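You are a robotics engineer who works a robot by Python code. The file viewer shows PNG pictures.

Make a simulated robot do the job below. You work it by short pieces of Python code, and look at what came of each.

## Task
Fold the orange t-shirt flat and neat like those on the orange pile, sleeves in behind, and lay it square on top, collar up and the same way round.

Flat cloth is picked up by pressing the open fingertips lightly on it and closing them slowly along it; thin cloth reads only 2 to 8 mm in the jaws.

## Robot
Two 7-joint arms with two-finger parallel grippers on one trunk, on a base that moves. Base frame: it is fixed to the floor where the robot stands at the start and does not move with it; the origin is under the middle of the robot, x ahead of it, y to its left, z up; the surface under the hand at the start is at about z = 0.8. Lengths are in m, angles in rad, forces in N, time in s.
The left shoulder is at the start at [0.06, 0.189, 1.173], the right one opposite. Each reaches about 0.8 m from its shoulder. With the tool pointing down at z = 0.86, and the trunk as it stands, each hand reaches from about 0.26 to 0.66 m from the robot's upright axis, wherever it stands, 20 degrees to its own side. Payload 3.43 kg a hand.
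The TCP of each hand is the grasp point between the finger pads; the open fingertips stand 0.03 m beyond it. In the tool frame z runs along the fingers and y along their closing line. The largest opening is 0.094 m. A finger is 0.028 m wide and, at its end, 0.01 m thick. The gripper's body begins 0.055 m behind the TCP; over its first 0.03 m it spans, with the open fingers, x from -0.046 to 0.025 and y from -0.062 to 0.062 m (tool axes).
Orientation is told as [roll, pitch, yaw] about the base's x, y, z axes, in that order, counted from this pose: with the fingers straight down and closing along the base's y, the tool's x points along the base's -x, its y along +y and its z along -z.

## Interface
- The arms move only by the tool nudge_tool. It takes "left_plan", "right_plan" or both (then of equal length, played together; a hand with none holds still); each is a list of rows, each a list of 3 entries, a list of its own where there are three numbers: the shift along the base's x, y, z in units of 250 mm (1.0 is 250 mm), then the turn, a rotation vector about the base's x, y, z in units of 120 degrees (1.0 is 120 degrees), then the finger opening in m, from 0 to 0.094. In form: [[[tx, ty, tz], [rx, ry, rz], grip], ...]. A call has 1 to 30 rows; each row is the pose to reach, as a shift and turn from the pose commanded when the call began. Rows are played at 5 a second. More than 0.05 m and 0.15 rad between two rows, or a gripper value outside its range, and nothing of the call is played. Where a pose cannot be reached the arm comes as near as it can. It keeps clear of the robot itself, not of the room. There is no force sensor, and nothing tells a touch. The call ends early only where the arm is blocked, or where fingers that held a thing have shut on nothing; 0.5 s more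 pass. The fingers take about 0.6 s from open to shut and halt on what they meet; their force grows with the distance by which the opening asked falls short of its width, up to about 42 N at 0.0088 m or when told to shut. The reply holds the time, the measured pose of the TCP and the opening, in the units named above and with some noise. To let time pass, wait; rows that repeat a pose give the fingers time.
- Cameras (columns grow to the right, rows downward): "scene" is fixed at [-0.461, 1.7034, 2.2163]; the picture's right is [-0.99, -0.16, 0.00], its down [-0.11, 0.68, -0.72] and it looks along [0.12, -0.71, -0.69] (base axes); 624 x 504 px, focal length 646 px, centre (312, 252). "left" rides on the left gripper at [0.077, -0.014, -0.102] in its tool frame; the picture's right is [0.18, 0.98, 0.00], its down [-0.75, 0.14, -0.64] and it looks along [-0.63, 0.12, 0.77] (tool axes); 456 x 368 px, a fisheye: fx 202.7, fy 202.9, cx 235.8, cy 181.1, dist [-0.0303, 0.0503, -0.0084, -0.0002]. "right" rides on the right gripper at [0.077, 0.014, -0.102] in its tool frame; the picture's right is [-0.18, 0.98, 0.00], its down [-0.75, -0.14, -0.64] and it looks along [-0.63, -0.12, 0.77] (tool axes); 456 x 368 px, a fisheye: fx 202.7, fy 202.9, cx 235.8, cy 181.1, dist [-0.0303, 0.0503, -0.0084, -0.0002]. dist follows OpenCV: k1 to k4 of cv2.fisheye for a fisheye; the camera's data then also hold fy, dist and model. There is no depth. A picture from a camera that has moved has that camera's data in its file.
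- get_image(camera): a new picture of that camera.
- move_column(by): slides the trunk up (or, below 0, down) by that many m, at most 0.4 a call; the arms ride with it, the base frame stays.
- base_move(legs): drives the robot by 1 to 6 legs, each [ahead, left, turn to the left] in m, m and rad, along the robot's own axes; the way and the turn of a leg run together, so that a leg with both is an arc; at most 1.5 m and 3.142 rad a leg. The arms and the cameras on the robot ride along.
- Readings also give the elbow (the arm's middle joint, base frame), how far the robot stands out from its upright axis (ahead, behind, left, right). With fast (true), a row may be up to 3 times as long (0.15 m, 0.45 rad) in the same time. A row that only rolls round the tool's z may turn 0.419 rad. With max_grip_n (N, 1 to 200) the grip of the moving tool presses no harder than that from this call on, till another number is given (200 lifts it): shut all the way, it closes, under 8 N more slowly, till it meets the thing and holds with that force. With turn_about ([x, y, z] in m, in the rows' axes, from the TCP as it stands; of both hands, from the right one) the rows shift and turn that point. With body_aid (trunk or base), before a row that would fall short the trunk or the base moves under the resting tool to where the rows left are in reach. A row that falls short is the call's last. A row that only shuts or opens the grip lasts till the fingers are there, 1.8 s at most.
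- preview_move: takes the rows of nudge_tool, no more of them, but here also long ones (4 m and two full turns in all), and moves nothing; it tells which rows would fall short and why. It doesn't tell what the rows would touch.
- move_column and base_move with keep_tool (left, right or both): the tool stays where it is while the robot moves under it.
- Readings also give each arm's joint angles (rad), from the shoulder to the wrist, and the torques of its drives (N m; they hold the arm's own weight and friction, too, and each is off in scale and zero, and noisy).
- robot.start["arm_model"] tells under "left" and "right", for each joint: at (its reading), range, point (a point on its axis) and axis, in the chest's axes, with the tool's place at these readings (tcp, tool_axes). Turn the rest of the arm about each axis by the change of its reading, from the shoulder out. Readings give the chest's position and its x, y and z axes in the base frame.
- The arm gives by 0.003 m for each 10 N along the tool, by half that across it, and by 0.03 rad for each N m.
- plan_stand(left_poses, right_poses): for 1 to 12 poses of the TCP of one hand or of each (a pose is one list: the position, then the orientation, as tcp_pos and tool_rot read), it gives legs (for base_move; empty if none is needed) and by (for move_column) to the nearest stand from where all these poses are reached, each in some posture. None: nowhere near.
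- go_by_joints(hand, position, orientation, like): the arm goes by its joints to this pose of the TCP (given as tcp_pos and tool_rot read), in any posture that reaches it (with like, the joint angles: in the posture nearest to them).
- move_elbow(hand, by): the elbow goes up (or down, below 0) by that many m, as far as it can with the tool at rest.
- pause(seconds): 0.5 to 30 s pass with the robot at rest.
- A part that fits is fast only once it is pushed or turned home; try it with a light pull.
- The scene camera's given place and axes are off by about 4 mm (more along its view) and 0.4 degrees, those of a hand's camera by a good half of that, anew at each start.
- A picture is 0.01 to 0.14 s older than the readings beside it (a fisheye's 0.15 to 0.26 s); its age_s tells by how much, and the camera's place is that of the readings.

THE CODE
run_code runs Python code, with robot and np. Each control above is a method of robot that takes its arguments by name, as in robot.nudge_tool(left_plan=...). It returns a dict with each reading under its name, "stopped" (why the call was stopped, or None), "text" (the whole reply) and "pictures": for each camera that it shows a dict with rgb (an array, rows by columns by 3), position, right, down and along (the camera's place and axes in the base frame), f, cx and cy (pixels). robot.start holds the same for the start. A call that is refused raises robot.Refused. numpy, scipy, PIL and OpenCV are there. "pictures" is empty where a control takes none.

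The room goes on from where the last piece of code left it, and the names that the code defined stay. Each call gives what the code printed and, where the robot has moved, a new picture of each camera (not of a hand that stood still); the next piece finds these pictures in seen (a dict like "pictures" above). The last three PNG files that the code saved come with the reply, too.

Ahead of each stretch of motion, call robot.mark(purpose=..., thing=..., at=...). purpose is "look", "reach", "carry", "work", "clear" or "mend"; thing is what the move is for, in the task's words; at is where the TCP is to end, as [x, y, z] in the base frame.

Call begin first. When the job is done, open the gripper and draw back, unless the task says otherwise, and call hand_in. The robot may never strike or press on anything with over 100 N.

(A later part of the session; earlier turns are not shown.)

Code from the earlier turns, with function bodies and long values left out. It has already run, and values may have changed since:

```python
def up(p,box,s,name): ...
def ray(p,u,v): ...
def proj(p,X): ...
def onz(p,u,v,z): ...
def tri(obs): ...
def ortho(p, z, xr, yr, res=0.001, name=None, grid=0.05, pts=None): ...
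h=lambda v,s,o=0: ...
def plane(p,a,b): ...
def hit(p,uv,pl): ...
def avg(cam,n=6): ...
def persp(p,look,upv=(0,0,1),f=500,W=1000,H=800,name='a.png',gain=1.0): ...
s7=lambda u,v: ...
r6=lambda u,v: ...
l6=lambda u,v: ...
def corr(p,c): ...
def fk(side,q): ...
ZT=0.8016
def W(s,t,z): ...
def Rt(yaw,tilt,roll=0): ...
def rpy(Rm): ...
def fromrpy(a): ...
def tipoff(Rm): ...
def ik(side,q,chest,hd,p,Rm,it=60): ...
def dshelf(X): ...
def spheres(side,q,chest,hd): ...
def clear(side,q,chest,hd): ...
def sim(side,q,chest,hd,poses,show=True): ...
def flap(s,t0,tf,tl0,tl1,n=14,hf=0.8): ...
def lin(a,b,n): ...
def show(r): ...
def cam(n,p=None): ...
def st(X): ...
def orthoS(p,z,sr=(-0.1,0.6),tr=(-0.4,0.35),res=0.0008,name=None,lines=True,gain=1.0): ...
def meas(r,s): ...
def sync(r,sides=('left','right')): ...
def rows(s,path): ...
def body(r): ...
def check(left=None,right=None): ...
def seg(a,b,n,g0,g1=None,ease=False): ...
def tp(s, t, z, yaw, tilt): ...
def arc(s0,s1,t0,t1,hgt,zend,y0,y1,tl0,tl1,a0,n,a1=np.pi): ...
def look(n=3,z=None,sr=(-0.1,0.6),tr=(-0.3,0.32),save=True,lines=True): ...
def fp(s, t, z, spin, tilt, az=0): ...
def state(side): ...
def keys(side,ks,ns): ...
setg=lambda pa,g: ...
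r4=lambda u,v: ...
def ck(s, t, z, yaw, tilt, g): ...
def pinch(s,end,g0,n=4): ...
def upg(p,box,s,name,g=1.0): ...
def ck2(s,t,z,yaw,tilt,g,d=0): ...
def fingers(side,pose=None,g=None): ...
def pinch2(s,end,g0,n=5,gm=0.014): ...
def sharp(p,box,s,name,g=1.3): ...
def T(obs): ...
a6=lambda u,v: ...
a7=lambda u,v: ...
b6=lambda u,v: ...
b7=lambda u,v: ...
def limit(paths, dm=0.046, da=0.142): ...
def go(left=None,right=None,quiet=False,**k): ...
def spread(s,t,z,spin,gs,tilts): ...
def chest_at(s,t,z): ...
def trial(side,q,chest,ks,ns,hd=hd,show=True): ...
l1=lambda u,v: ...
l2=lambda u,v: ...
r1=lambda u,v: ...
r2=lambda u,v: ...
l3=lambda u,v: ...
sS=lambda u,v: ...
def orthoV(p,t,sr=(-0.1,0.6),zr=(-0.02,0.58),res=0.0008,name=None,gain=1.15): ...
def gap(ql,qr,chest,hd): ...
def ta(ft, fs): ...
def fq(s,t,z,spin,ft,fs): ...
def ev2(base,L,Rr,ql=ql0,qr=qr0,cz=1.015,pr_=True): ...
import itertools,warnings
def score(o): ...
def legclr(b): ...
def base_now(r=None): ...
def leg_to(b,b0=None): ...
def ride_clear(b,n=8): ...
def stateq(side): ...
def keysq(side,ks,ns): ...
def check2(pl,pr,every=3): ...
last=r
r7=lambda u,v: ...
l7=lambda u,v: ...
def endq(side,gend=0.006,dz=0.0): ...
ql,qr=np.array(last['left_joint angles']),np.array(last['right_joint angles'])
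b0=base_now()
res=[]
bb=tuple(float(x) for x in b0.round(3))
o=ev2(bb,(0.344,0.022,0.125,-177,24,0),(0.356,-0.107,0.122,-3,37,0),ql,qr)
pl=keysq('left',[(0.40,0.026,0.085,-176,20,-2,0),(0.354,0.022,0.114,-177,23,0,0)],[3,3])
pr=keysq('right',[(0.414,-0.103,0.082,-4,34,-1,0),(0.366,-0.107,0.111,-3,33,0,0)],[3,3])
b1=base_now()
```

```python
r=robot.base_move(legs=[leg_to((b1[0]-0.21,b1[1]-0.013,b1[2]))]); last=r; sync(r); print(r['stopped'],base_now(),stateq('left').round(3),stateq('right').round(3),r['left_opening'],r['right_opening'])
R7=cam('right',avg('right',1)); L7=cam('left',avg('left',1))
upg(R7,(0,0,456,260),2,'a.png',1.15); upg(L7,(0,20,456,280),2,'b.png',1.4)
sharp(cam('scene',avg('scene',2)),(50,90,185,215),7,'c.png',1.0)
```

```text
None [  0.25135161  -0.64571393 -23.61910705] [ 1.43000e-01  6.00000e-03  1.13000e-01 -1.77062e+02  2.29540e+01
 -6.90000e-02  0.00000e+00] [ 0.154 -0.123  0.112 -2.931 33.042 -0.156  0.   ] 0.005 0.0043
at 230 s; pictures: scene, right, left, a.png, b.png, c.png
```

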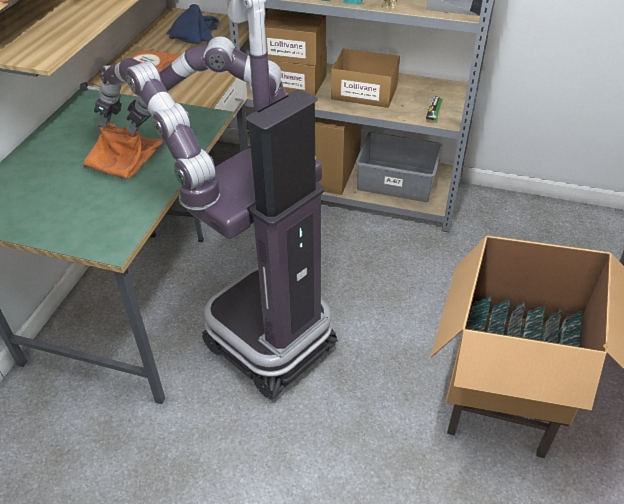

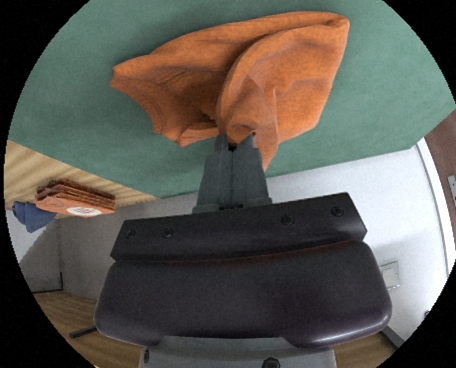

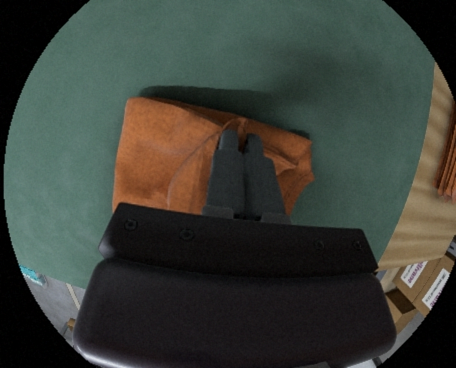

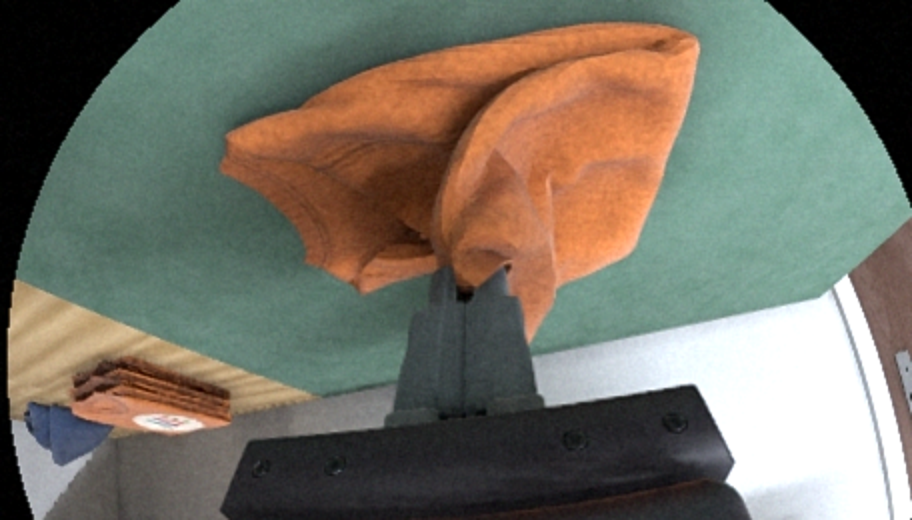

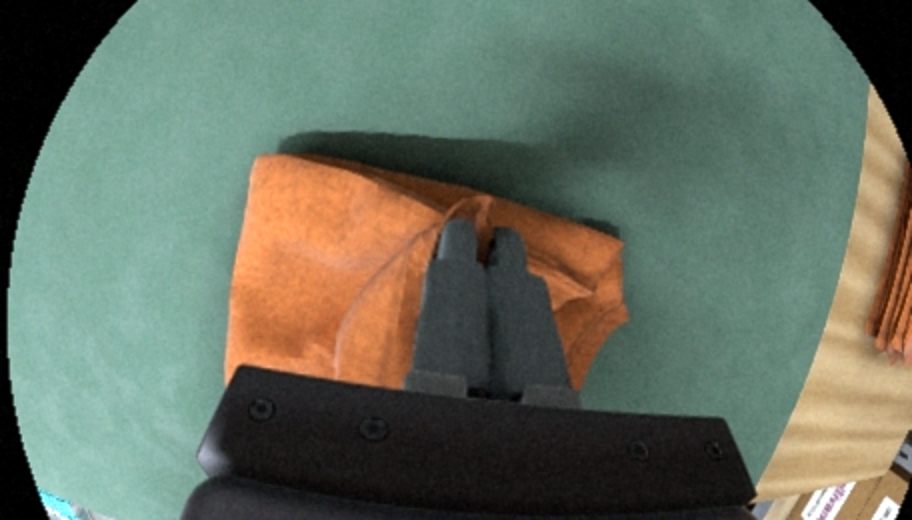

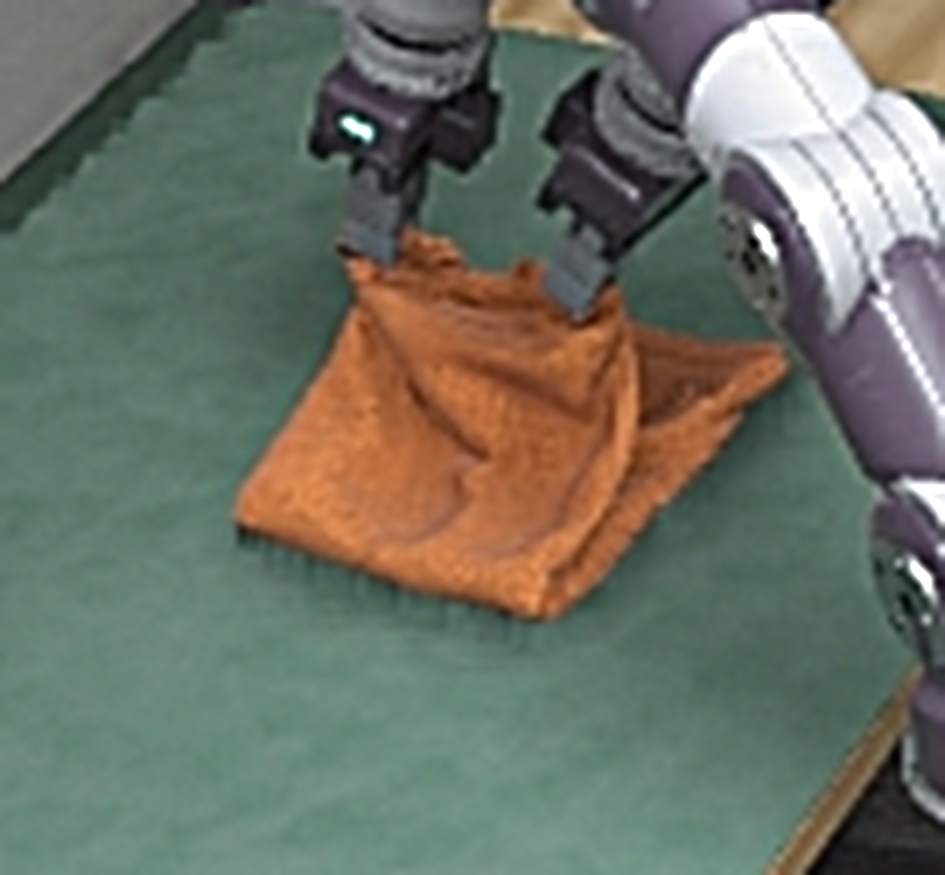

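```python
S7=cam('scene')
orthoS(L7,ZT+0.015,(-0.02,0.35),(-0.2,0.1),res=0.0004,name='a.png',gain=1.4,lines=False)
orthoS(R7,ZT+0.01,(-0.02,0.35),(-0.22,0.08),res=0.0004,name='b.png',gain=1.1,lines=False)
pl=keysq('left',[(0.105,0.003,0.078,-178,23,2,0),(0.070,0.0,0.042,-179,23,5,0)],[3,3])
pr=keysq('right',[(0.114,-0.130,0.076,-2,29,5,0),(0.077,-0.136,0.040,-1,26,9,0)],[3,3])
check2(pl,pr,2)
```

```text
left max err 0.0000 min shelf 0.069 at 0/6 qend [-0.27  1.    0.04  1.   -0.41  0.88 -2.23]
right max err 0.0000 min shelf 0.195 at 0/6 qend [-0.4   0.39  0.61  1.36  0.44  0.35 -0.34]
gap min 0.022 at 0
   0 [-0.15  0.75  0.08  1.22 -0.31  0.78 -2.35] [-0.61  0.32  0.54  1.38 -0.23  0.36  0.45] 0.022
   2 [-0.2   0.84  0.07  1.15 -0.36  0.8  -2.29] [-0.52  0.36  0.53  1.42  0.07  0.33  0.1 ] 0.023
   4 [-0.25  0.94  0.06  1.05 -0.4   0.85 -2.24] [-0.44  0.38  0.58  1.39  0.34  0.34 -0.21] 0.023
   5 [-0.27  1.    0.04  1.   -0.41  0.88 -2.23] [-0.4   0.39  0.61  1.36  0.44  0.35 -0.34] 0.022
rows 6
every row is in reach
at 230 s; pictures: scene, a.png, b.png
```

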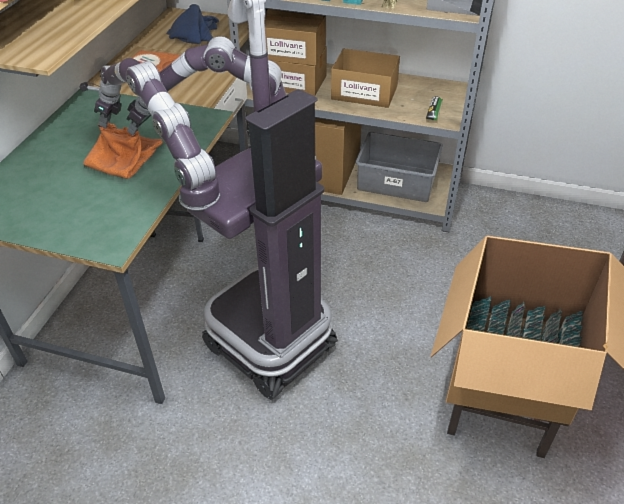

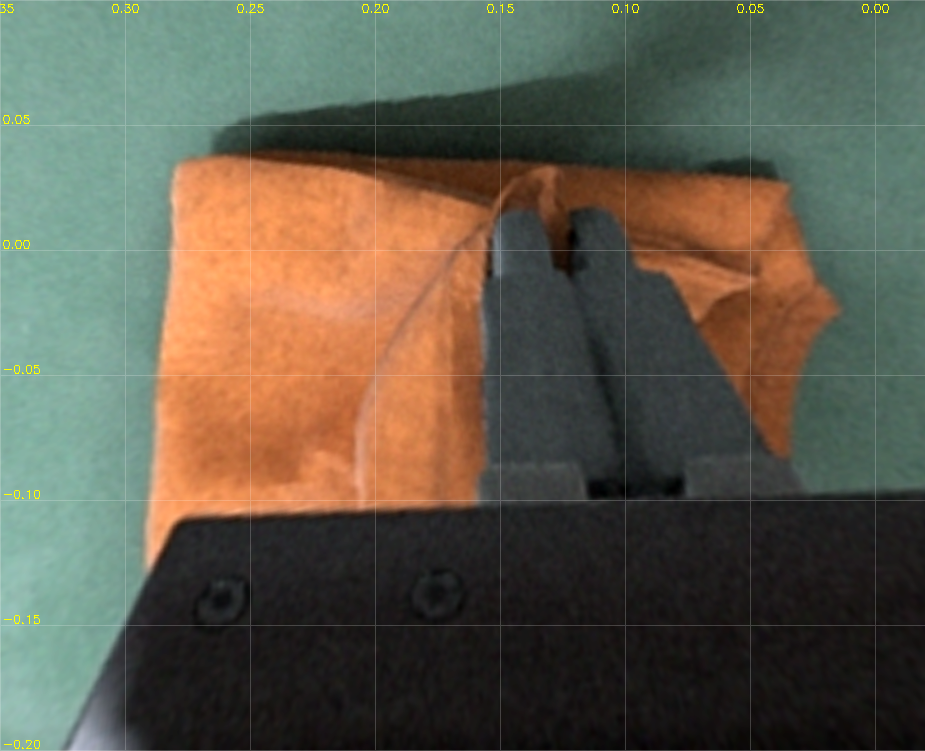

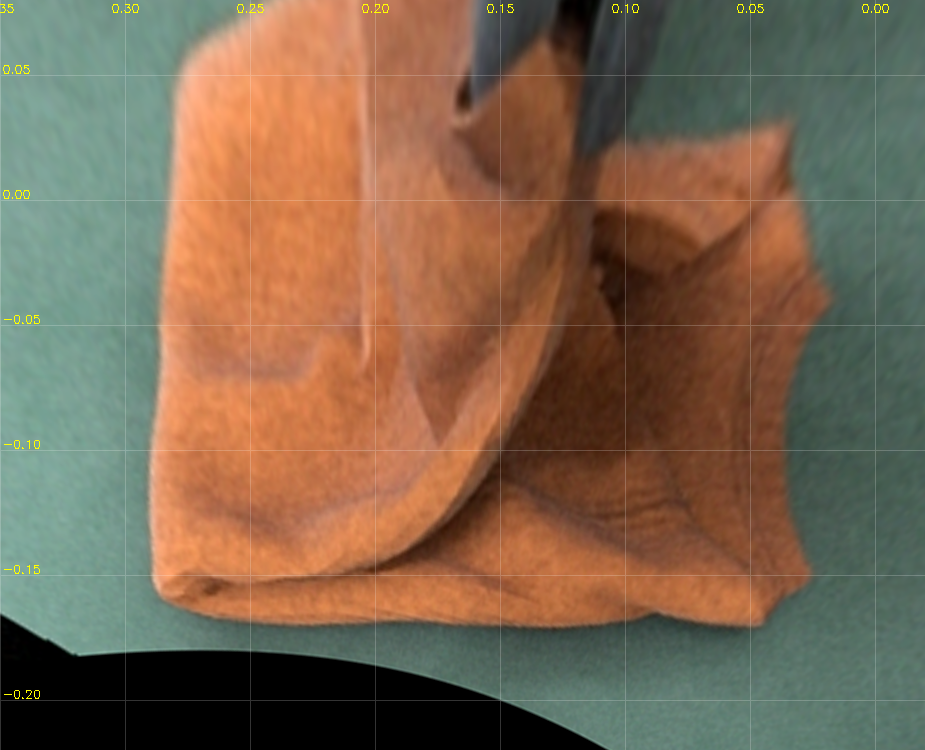

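```python
r=go(pl,pr)
R7=cam('right',avg('right',1)); L7=cam('left',avg('left',1))
orthoS(L7,ZT+0.02,(-0.02,0.35),(-0.2,0.1),res=0.0004,name='a.png',gain=1.4,lines=False)
upg(R7,(60,0,456,260),3,'b.png',1.1)
sharp(cam('scene',avg('scene',2)),(70,90,185,195),8,'c.png',1.0)
```

```text
left err mm [0.6 0.8 0.1] rot [-0.003  0.002 -0.004] open 0.005 q [-0.271, 0.99, 0.047, 1.005, -0.41, 0.869, -2.232] tq [0.52, -16.92, -10.86, -5.38, -0.41, -0.4, 0.01]
right err mm [-0.5  1.1 -0.6] rot [-0.    -0.002 -0.002] open 0.0043 q [-0.401, 0.372, 0.632, 1.36, 0.44, 0.346, -0.337] tq [-0.46, -13.82, -10.33, -3.96, 0.1, -0.13, 0.11]
stopped None t 232.1 chest [0.0216 0.0448 1.0148] shelf [0.122, 0.222]
at 232 s; pictures: scene, right, left, a.png, b.png, c.png
```

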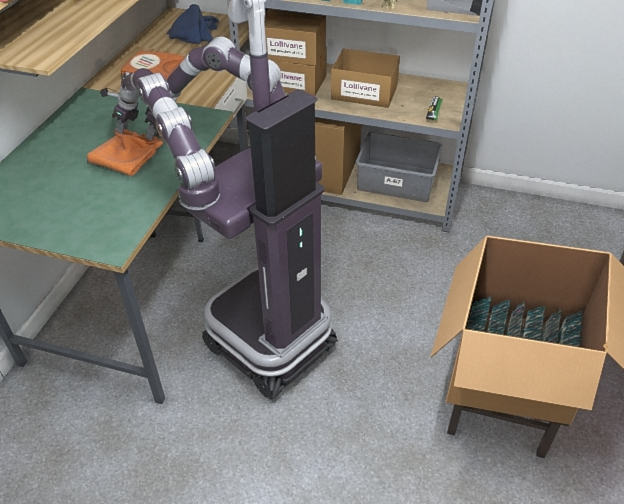

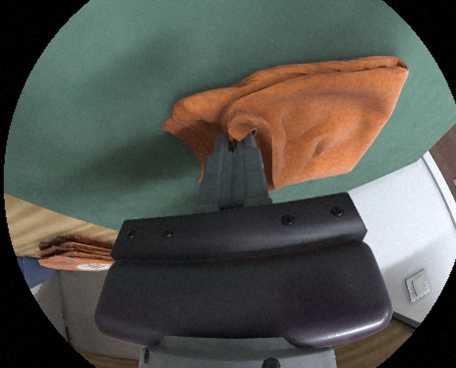

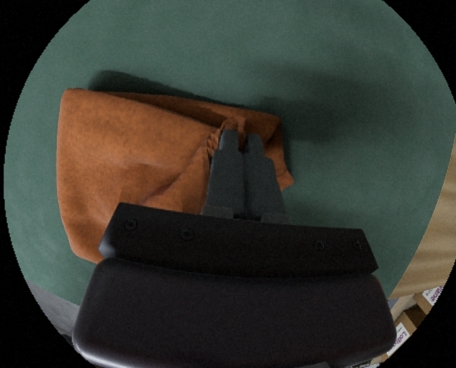

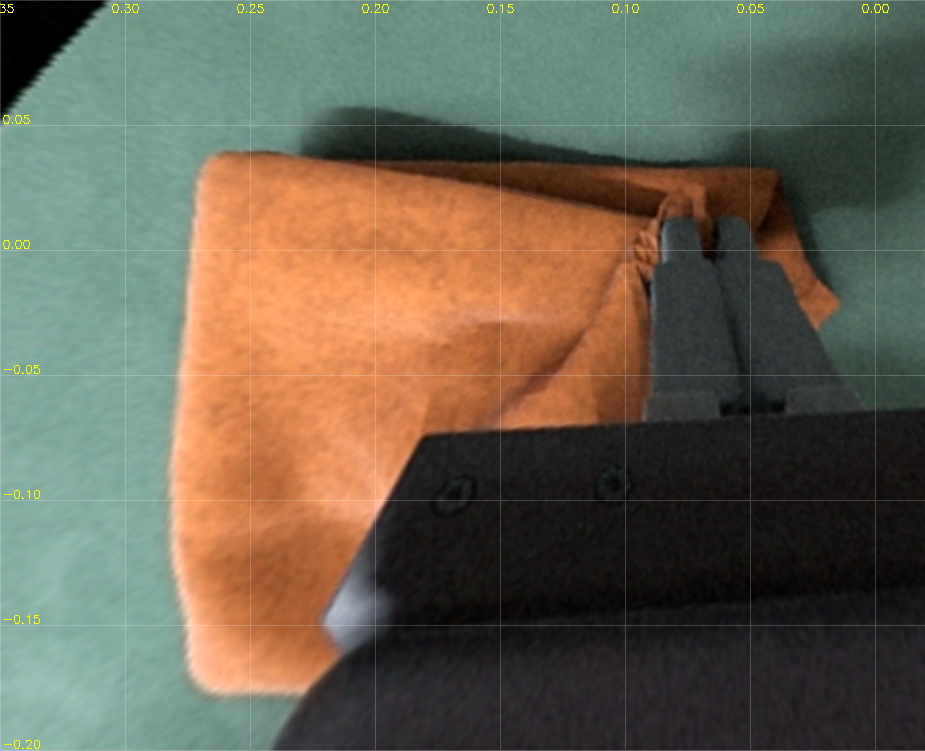

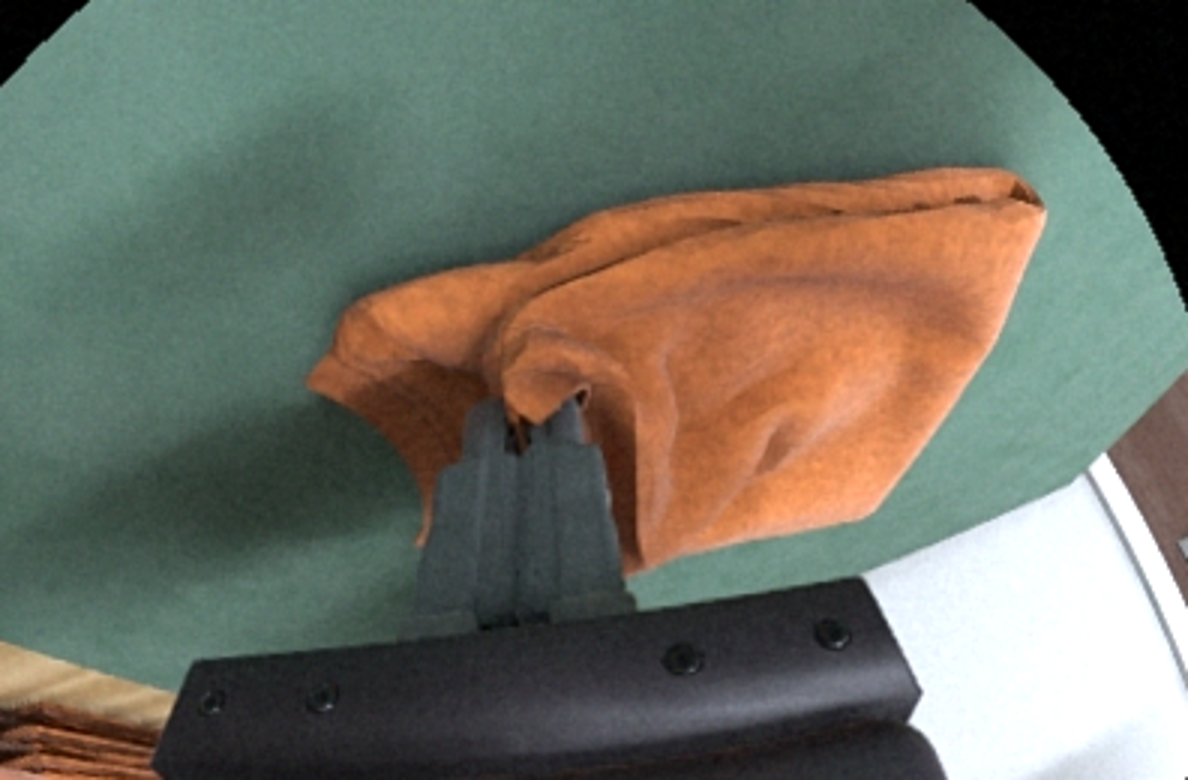

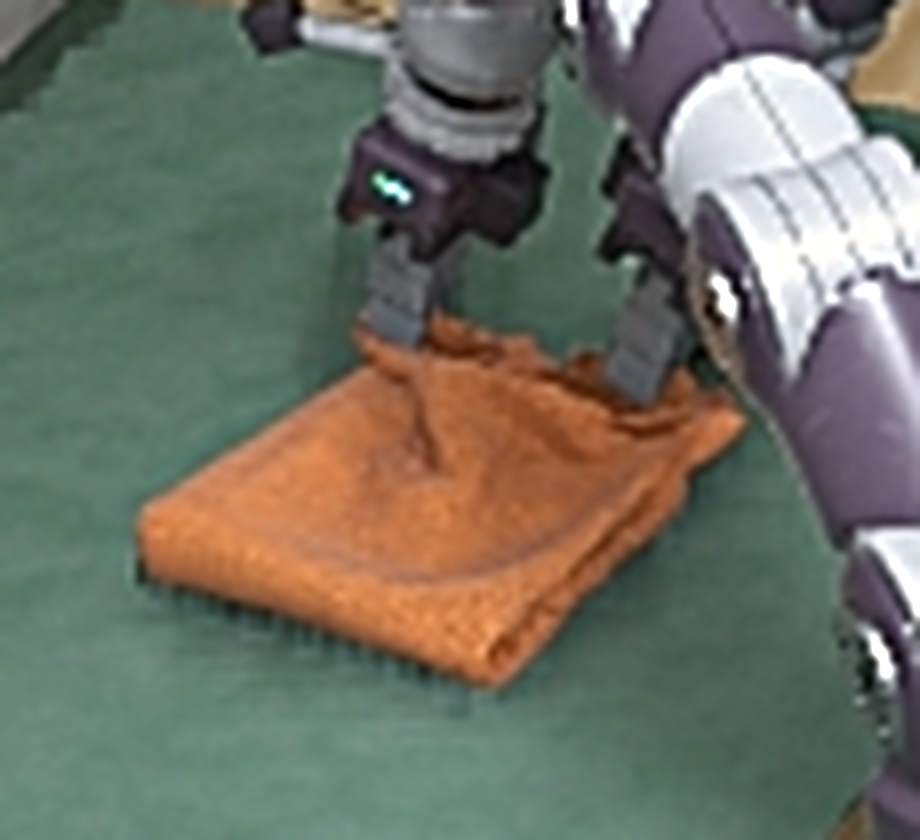

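```python
pl=keysq('left',[(0.052,0.003,0.034,-179,24,7,0),(0.044,0.004,0.022,-179,25,8,0)],[2,2])
pr=keysq('right',[(0.059,-0.140,0.030,-1,26,10,0),(0.050,-0.142,0.017,-1,26,11,0)],[2,2])
check2(pl,pr,2)
r=go(pl,pr)
R7=cam('right',avg('right',1)); L7=cam('left',avg('left',1))
orthoS(L7,ZT+0.02,(-0.02,0.35),(-0.2,0.1),res=0.0004,name='a.png',gain=1.4,lines=False)
upg(R7,(100,20,456,260),3,'b.png',1.1)
sharp(cam('scene',avg('scene',2)),(70,90,185,195),8,'c.png',1.0)
```

```text
left max err 0.0022 min shelf 0.130 at 0/4 qend [-0.33  1.25 -0.21  0.97 -0.49  0.94 -2.17]
right max err 0.0002 min shelf 0.227 at 0/4 qend [-0.32  0.37  0.74  1.29  0.64  0.36 -0.6 ]
gap min 0.022 at 0
   0 [-0.29  1.06  0.02  0.93 -0.43  0.92 -2.22] [-0.37  0.37  0.66  1.34  0.5   0.36 -0.42] 0.022
   2 [-0.32  1.23 -0.21  0.99 -0.47  0.94 -2.18] [-0.33  0.37  0.71  1.31  0.6   0.36 -0.55] 0.024
   3 [-0.33  1.25 -0.21  0.97 -0.49  0.94 -2.17] [-0.32  0.37  0.74  1.29  0.64  0.36 -0.6 ] 0.024
rows 4
every row is in reach
left err mm [0.  0.5 1.3] rot [ 0.001  0.001 -0.004] open 0.0053 q [-0.326, 1.152, -0.003, 0.833, -0.475, 0.967, -2.187] tq [0.62, -17.78, -10.66, -5.2, -0.54, -0.61, 0.04]
right err mm [-0.3  1.1  0. ] rot [-0.004 -0.001 -0.003] open 0.0045 q [-0.321, 0.361, 0.742, 1.302, 0.639, 0.351, -0.586] tq [0.21, -12.29, -9.22, -3.57, 0.11, 0.14, 0.03]
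stopped None t 233.4 chest [0.0213 0.0448 1.0148] shelf [0.147, 0.243]
at 236 s; pictures: scene, right, left, a.png, b.png, c.png
```

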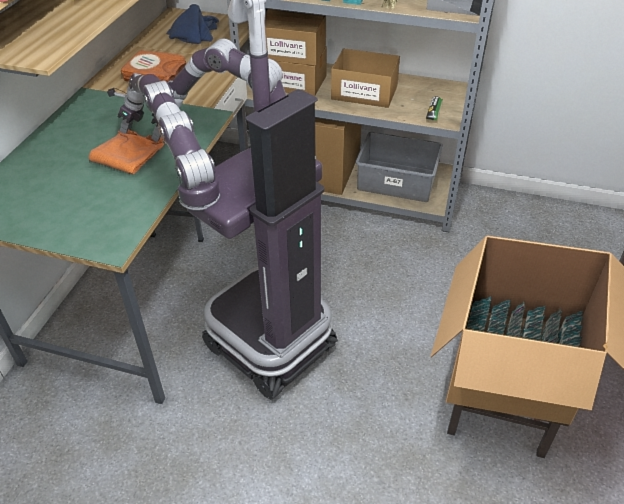

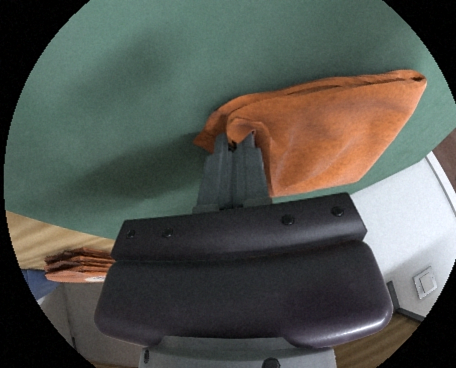

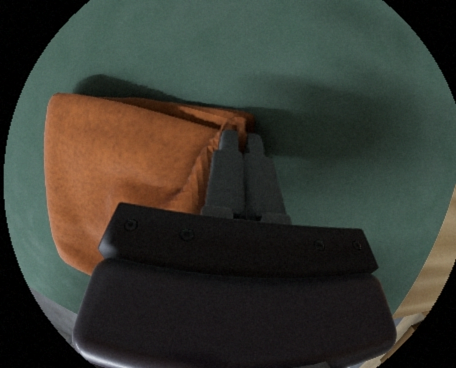

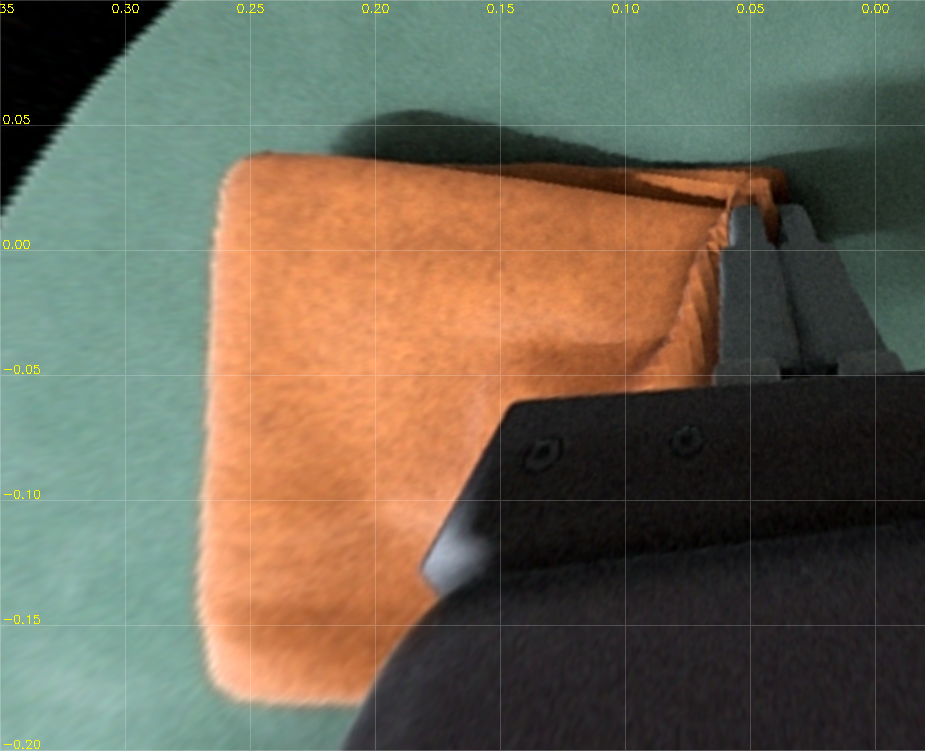

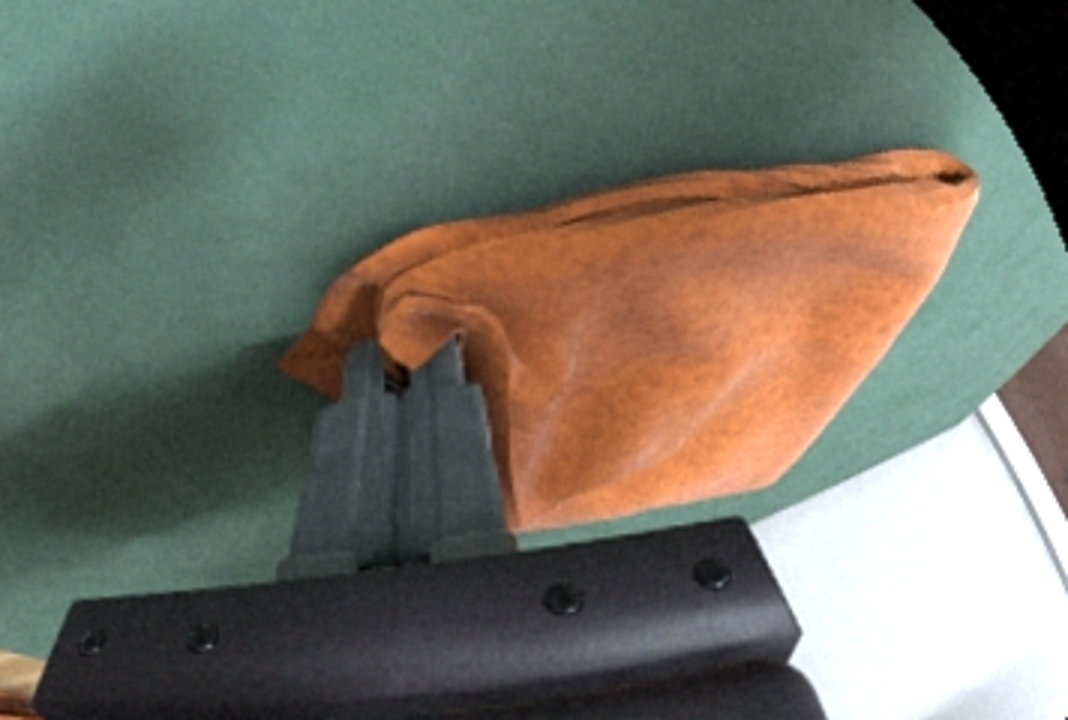

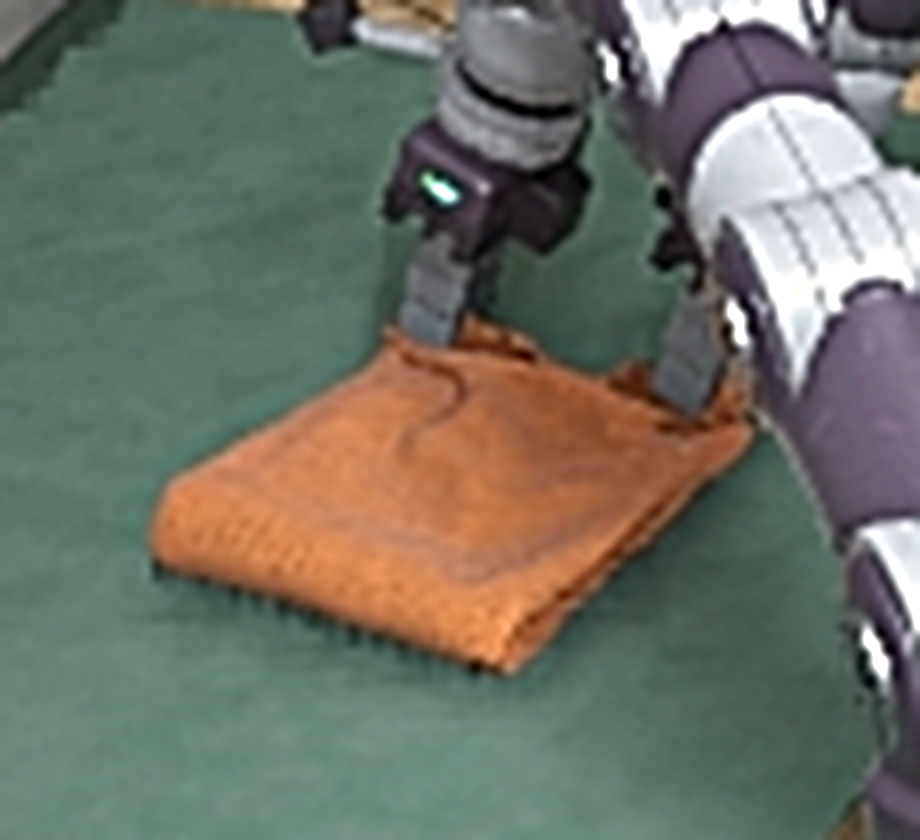

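```python
for s in ('left','right'): print(s,np.round(robot.start['arm_model'][s]['range'],2).tolist())
pl=keysq('left',[(0.039,0.004,0.024,-179,26,7,0.015),(0.028,0.004,0.030,-179,27,5,0.038),(0.030,0.002,0.058,-179,28,3,0.046)],[1,2,3])
pr=keysq('right',[(0.045,-0.142,0.019,-1,26,11,0.015),(0.034,-0.142,0.026,-1,28,11,0.038),(0.034,-0.145,0.055,-1,31,11,0.046)],[1,2,3])
check2(pl,pr,2)
robot.mark(purpose='clear',thing='orange t-shirt hem',at=pr[-1][0].tolist())
r=go(pl,pr)
R8=cam('right',avg('right',2)); L8=cam('left',avg('left',2))
orthoS(L8,ZT+0.012,(-0.02,0.3),(-0.2,0.08),res=0.0003,name='a.png',gain=1.4,lines=False)
upg(R8,(120,20,456,260),3,'b.png',1.1)
sharp(cam('scene',avg('scene',2)),(70,90,185,195),8,'c.png',1.0)
```

```text
left [[-2.25, 2.25], [-0.31, 2.71], [-0.45, 1.66], [0.03, 2.57], [-2.86, 2.86], [-2.01, 0.96], [-3.0, 3.0]]
right [[-2.25, 2.25], [-0.31, 2.71], [-0.45, 1.66], [0.03, 2.57], [-2.86, 2.86], [-2.01, 0.96], [-3.0, 3.0]]
left max err 0.0002 min shelf 0.128 at 5/6 qend [-0.34  1.04  0.02  0.92 -0.48  0.88 -2.13]
right max err 0.0002 min shelf 0.242 at 5/6 qend [-0.28  0.22  0.82  1.33  0.75  0.34 -0.73]
gap min 0.024 at 0
   0 [-0.33  1.15  0.    0.84 -0.49  0.94 -2.16] [-0.3   0.37  0.74  1.29  0.64  0.37 -0.6 ] 0.024
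   2 [-0.34  1.14  0.    0.84 -0.48  0.92 -2.14] [-0.28  0.32  0.79  1.28  0.71  0.36 -0.69] 0.03
   4 [-0.34  1.08  0.02  0.9  -0.48  0.88 -2.13] [-0.28  0.26  0.81  1.31  0.75  0.35 -0.72] 0.036
   5 [-0.34  1.04  0.02  0.92 -0.48  0.88 -2.13] [-0.28  0.22  0.82  1.33  0.75  0.34 -0.73] 0.039
rows 6
every row is in reach
left err mm [ 0.3  0.3 -0.1] rot [-0.003  0.    -0.001] open 0.045 q [-0.335, 1.03, 0.028, 0.927, -0.476, 0.873, -2.135] tq [0.27, -17.23, -11.18, -5.41, -0.32, -0.15, 0.0]
right err mm [-0.5  1.2 -0.5] rot [-0.004  0.002  0.004] open 0.0465 q [-0.281, 0.209, 0.817, 1.333, 0.745, 0.34, -0.717] tq [-0.21, -12.28, -11.12, -5.05, 0.24, -0.16, 0.12]
stopped None t 238.8 chest [0.0213 0.0446 1.0147] shelf [0.127, 0.242]
at 239 s; pictures: scene, right, left, a.png, b.png, c.png
```

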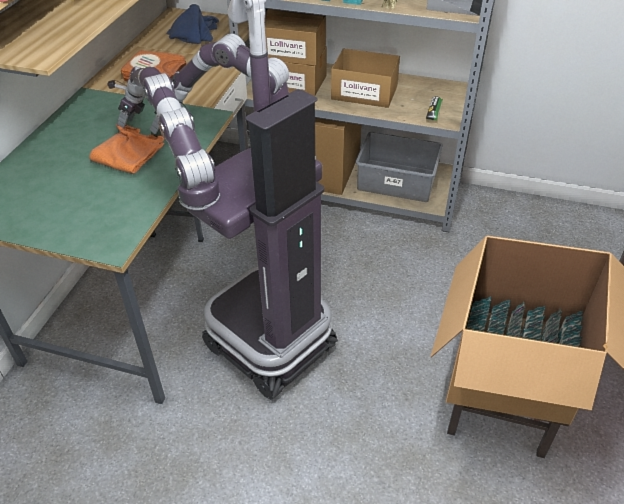

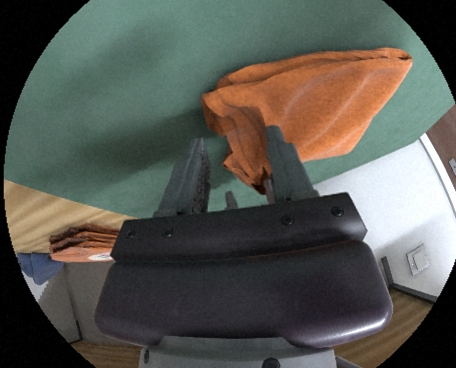

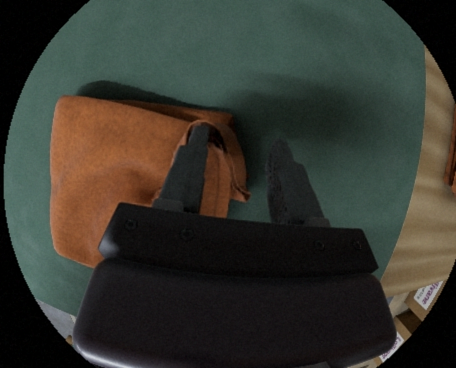

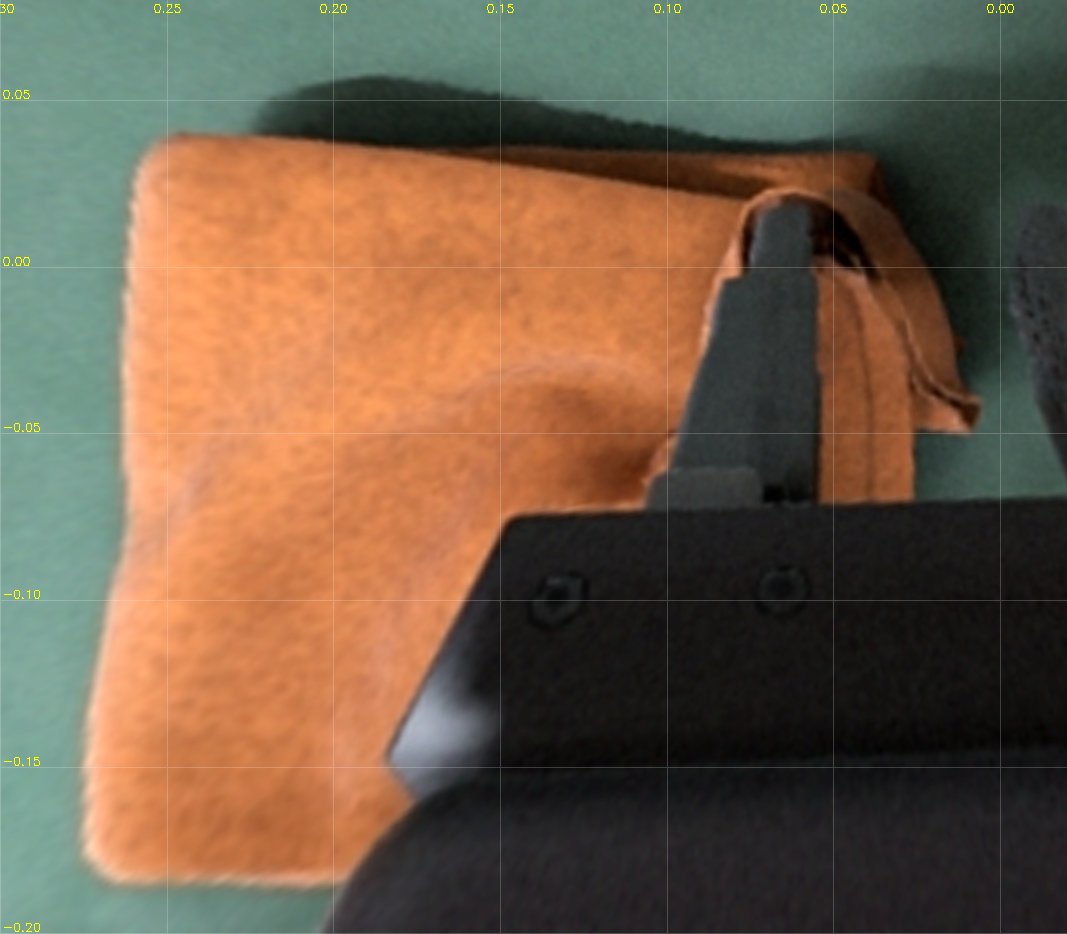

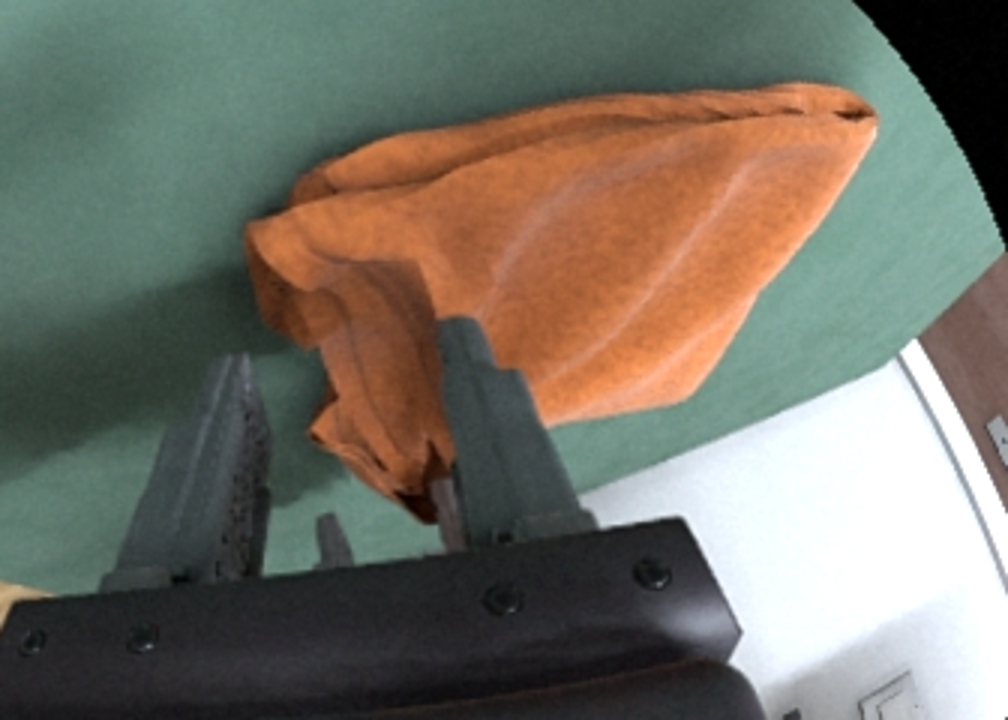

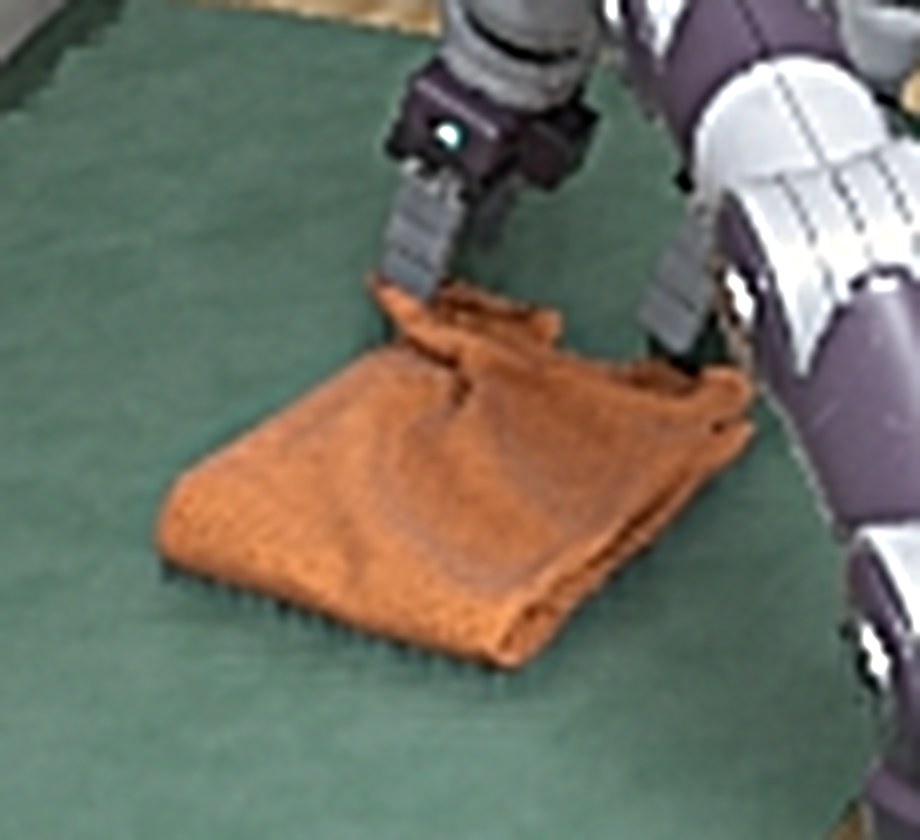

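```python
pl=keysq('left',[(0.020,-0.010,0.062,-179,28,3,0.046),(0.014,-0.014,0.085,-179,29,2,0.046)],[2,3])
pr=keysq('right',[(0.034,-0.150,0.058,-1,32,11,0.046),(0.034,-0.153,0.065,-1,33,11,0.046)],[2,3])
check2(pl,pr,2)
robot.mark(purpose='mend',thing='orange t-shirt hem (free the finger)',at=pl[-1][0].tolist())
r=go(pl,pr)
R8=cam('right',avg('right',2)); L8=cam('left',avg('left',2))
orthoS(L8,ZT+0.012,(-0.02,0.3),(-0.2,0.08),res=0.0003,name='a.png',gain=1.4,lines=False)
upg(R8,(120,20,456,260),3,'b.png',1.1)
sharp(cam('scene',avg('scene',2)),(70,90,185,195),8,'c.png',1.0)
```

```text
left max err 0.0001 min shelf 0.116 at 4/5 qend [-0.38  0.98  0.02  0.95 -0.48  0.9  -2.1 ]
right max err 0.0001 min shelf 0.246 at 0/5 qend [-0.27  0.13  0.89  1.34  0.83  0.32 -0.8 ]
gap min 0.035 at 1
   0 [-0.35  1.03  0.03  0.93 -0.48  0.88 -2.11] [-0.28  0.19  0.84  1.33  0.78  0.34 -0.75] 0.036
   2 [-0.37  1.02  0.02  0.93 -0.48  0.9  -2.1 ] [-0.27  0.15  0.88  1.34  0.81  0.33 -0.78] 0.036
   4 [-0.38  0.98  0.02  0.95 -0.48  0.9  -2.1 ] [-0.27  0.13  0.89  1.34  0.83  0.32 -0.8 ] 0.041
   4 [-0.38  0.98  0.02  0.95 -0.48  0.9  -2.1 ] [-0.27  0.13  0.89  1.34  0.83  0.32 -0.8 ] 0.041
rows 5
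every row is in reach
left err mm [ 0.3 -0.3  0.4] rot [0.002 0.003 0.   ] open 0.045 q [-0.375, 0.979, 0.019, 0.944, -0.48, 0.906, -2.101] tq [0.37, -16.55, -10.97, -5.37, -0.35, -0.27, 0.01]
right err mm [-0.9  1.3 -0.1] rot [ 0.003 -0.002  0.004] open 0.0465 q [-0.274, 0.113, 0.897, 1.346, 0.838, 0.326, -0.806] tq [-0.08, -11.45, -11.03, -4.93, 0.22, -0.14, 0.11]
stopped None t 240.3 chest [0.0211 0.0446 1.0148] shelf [0.113, 0.252]
at 240 s; pictures: scene, right, left, a.png, b.png, c.png
```

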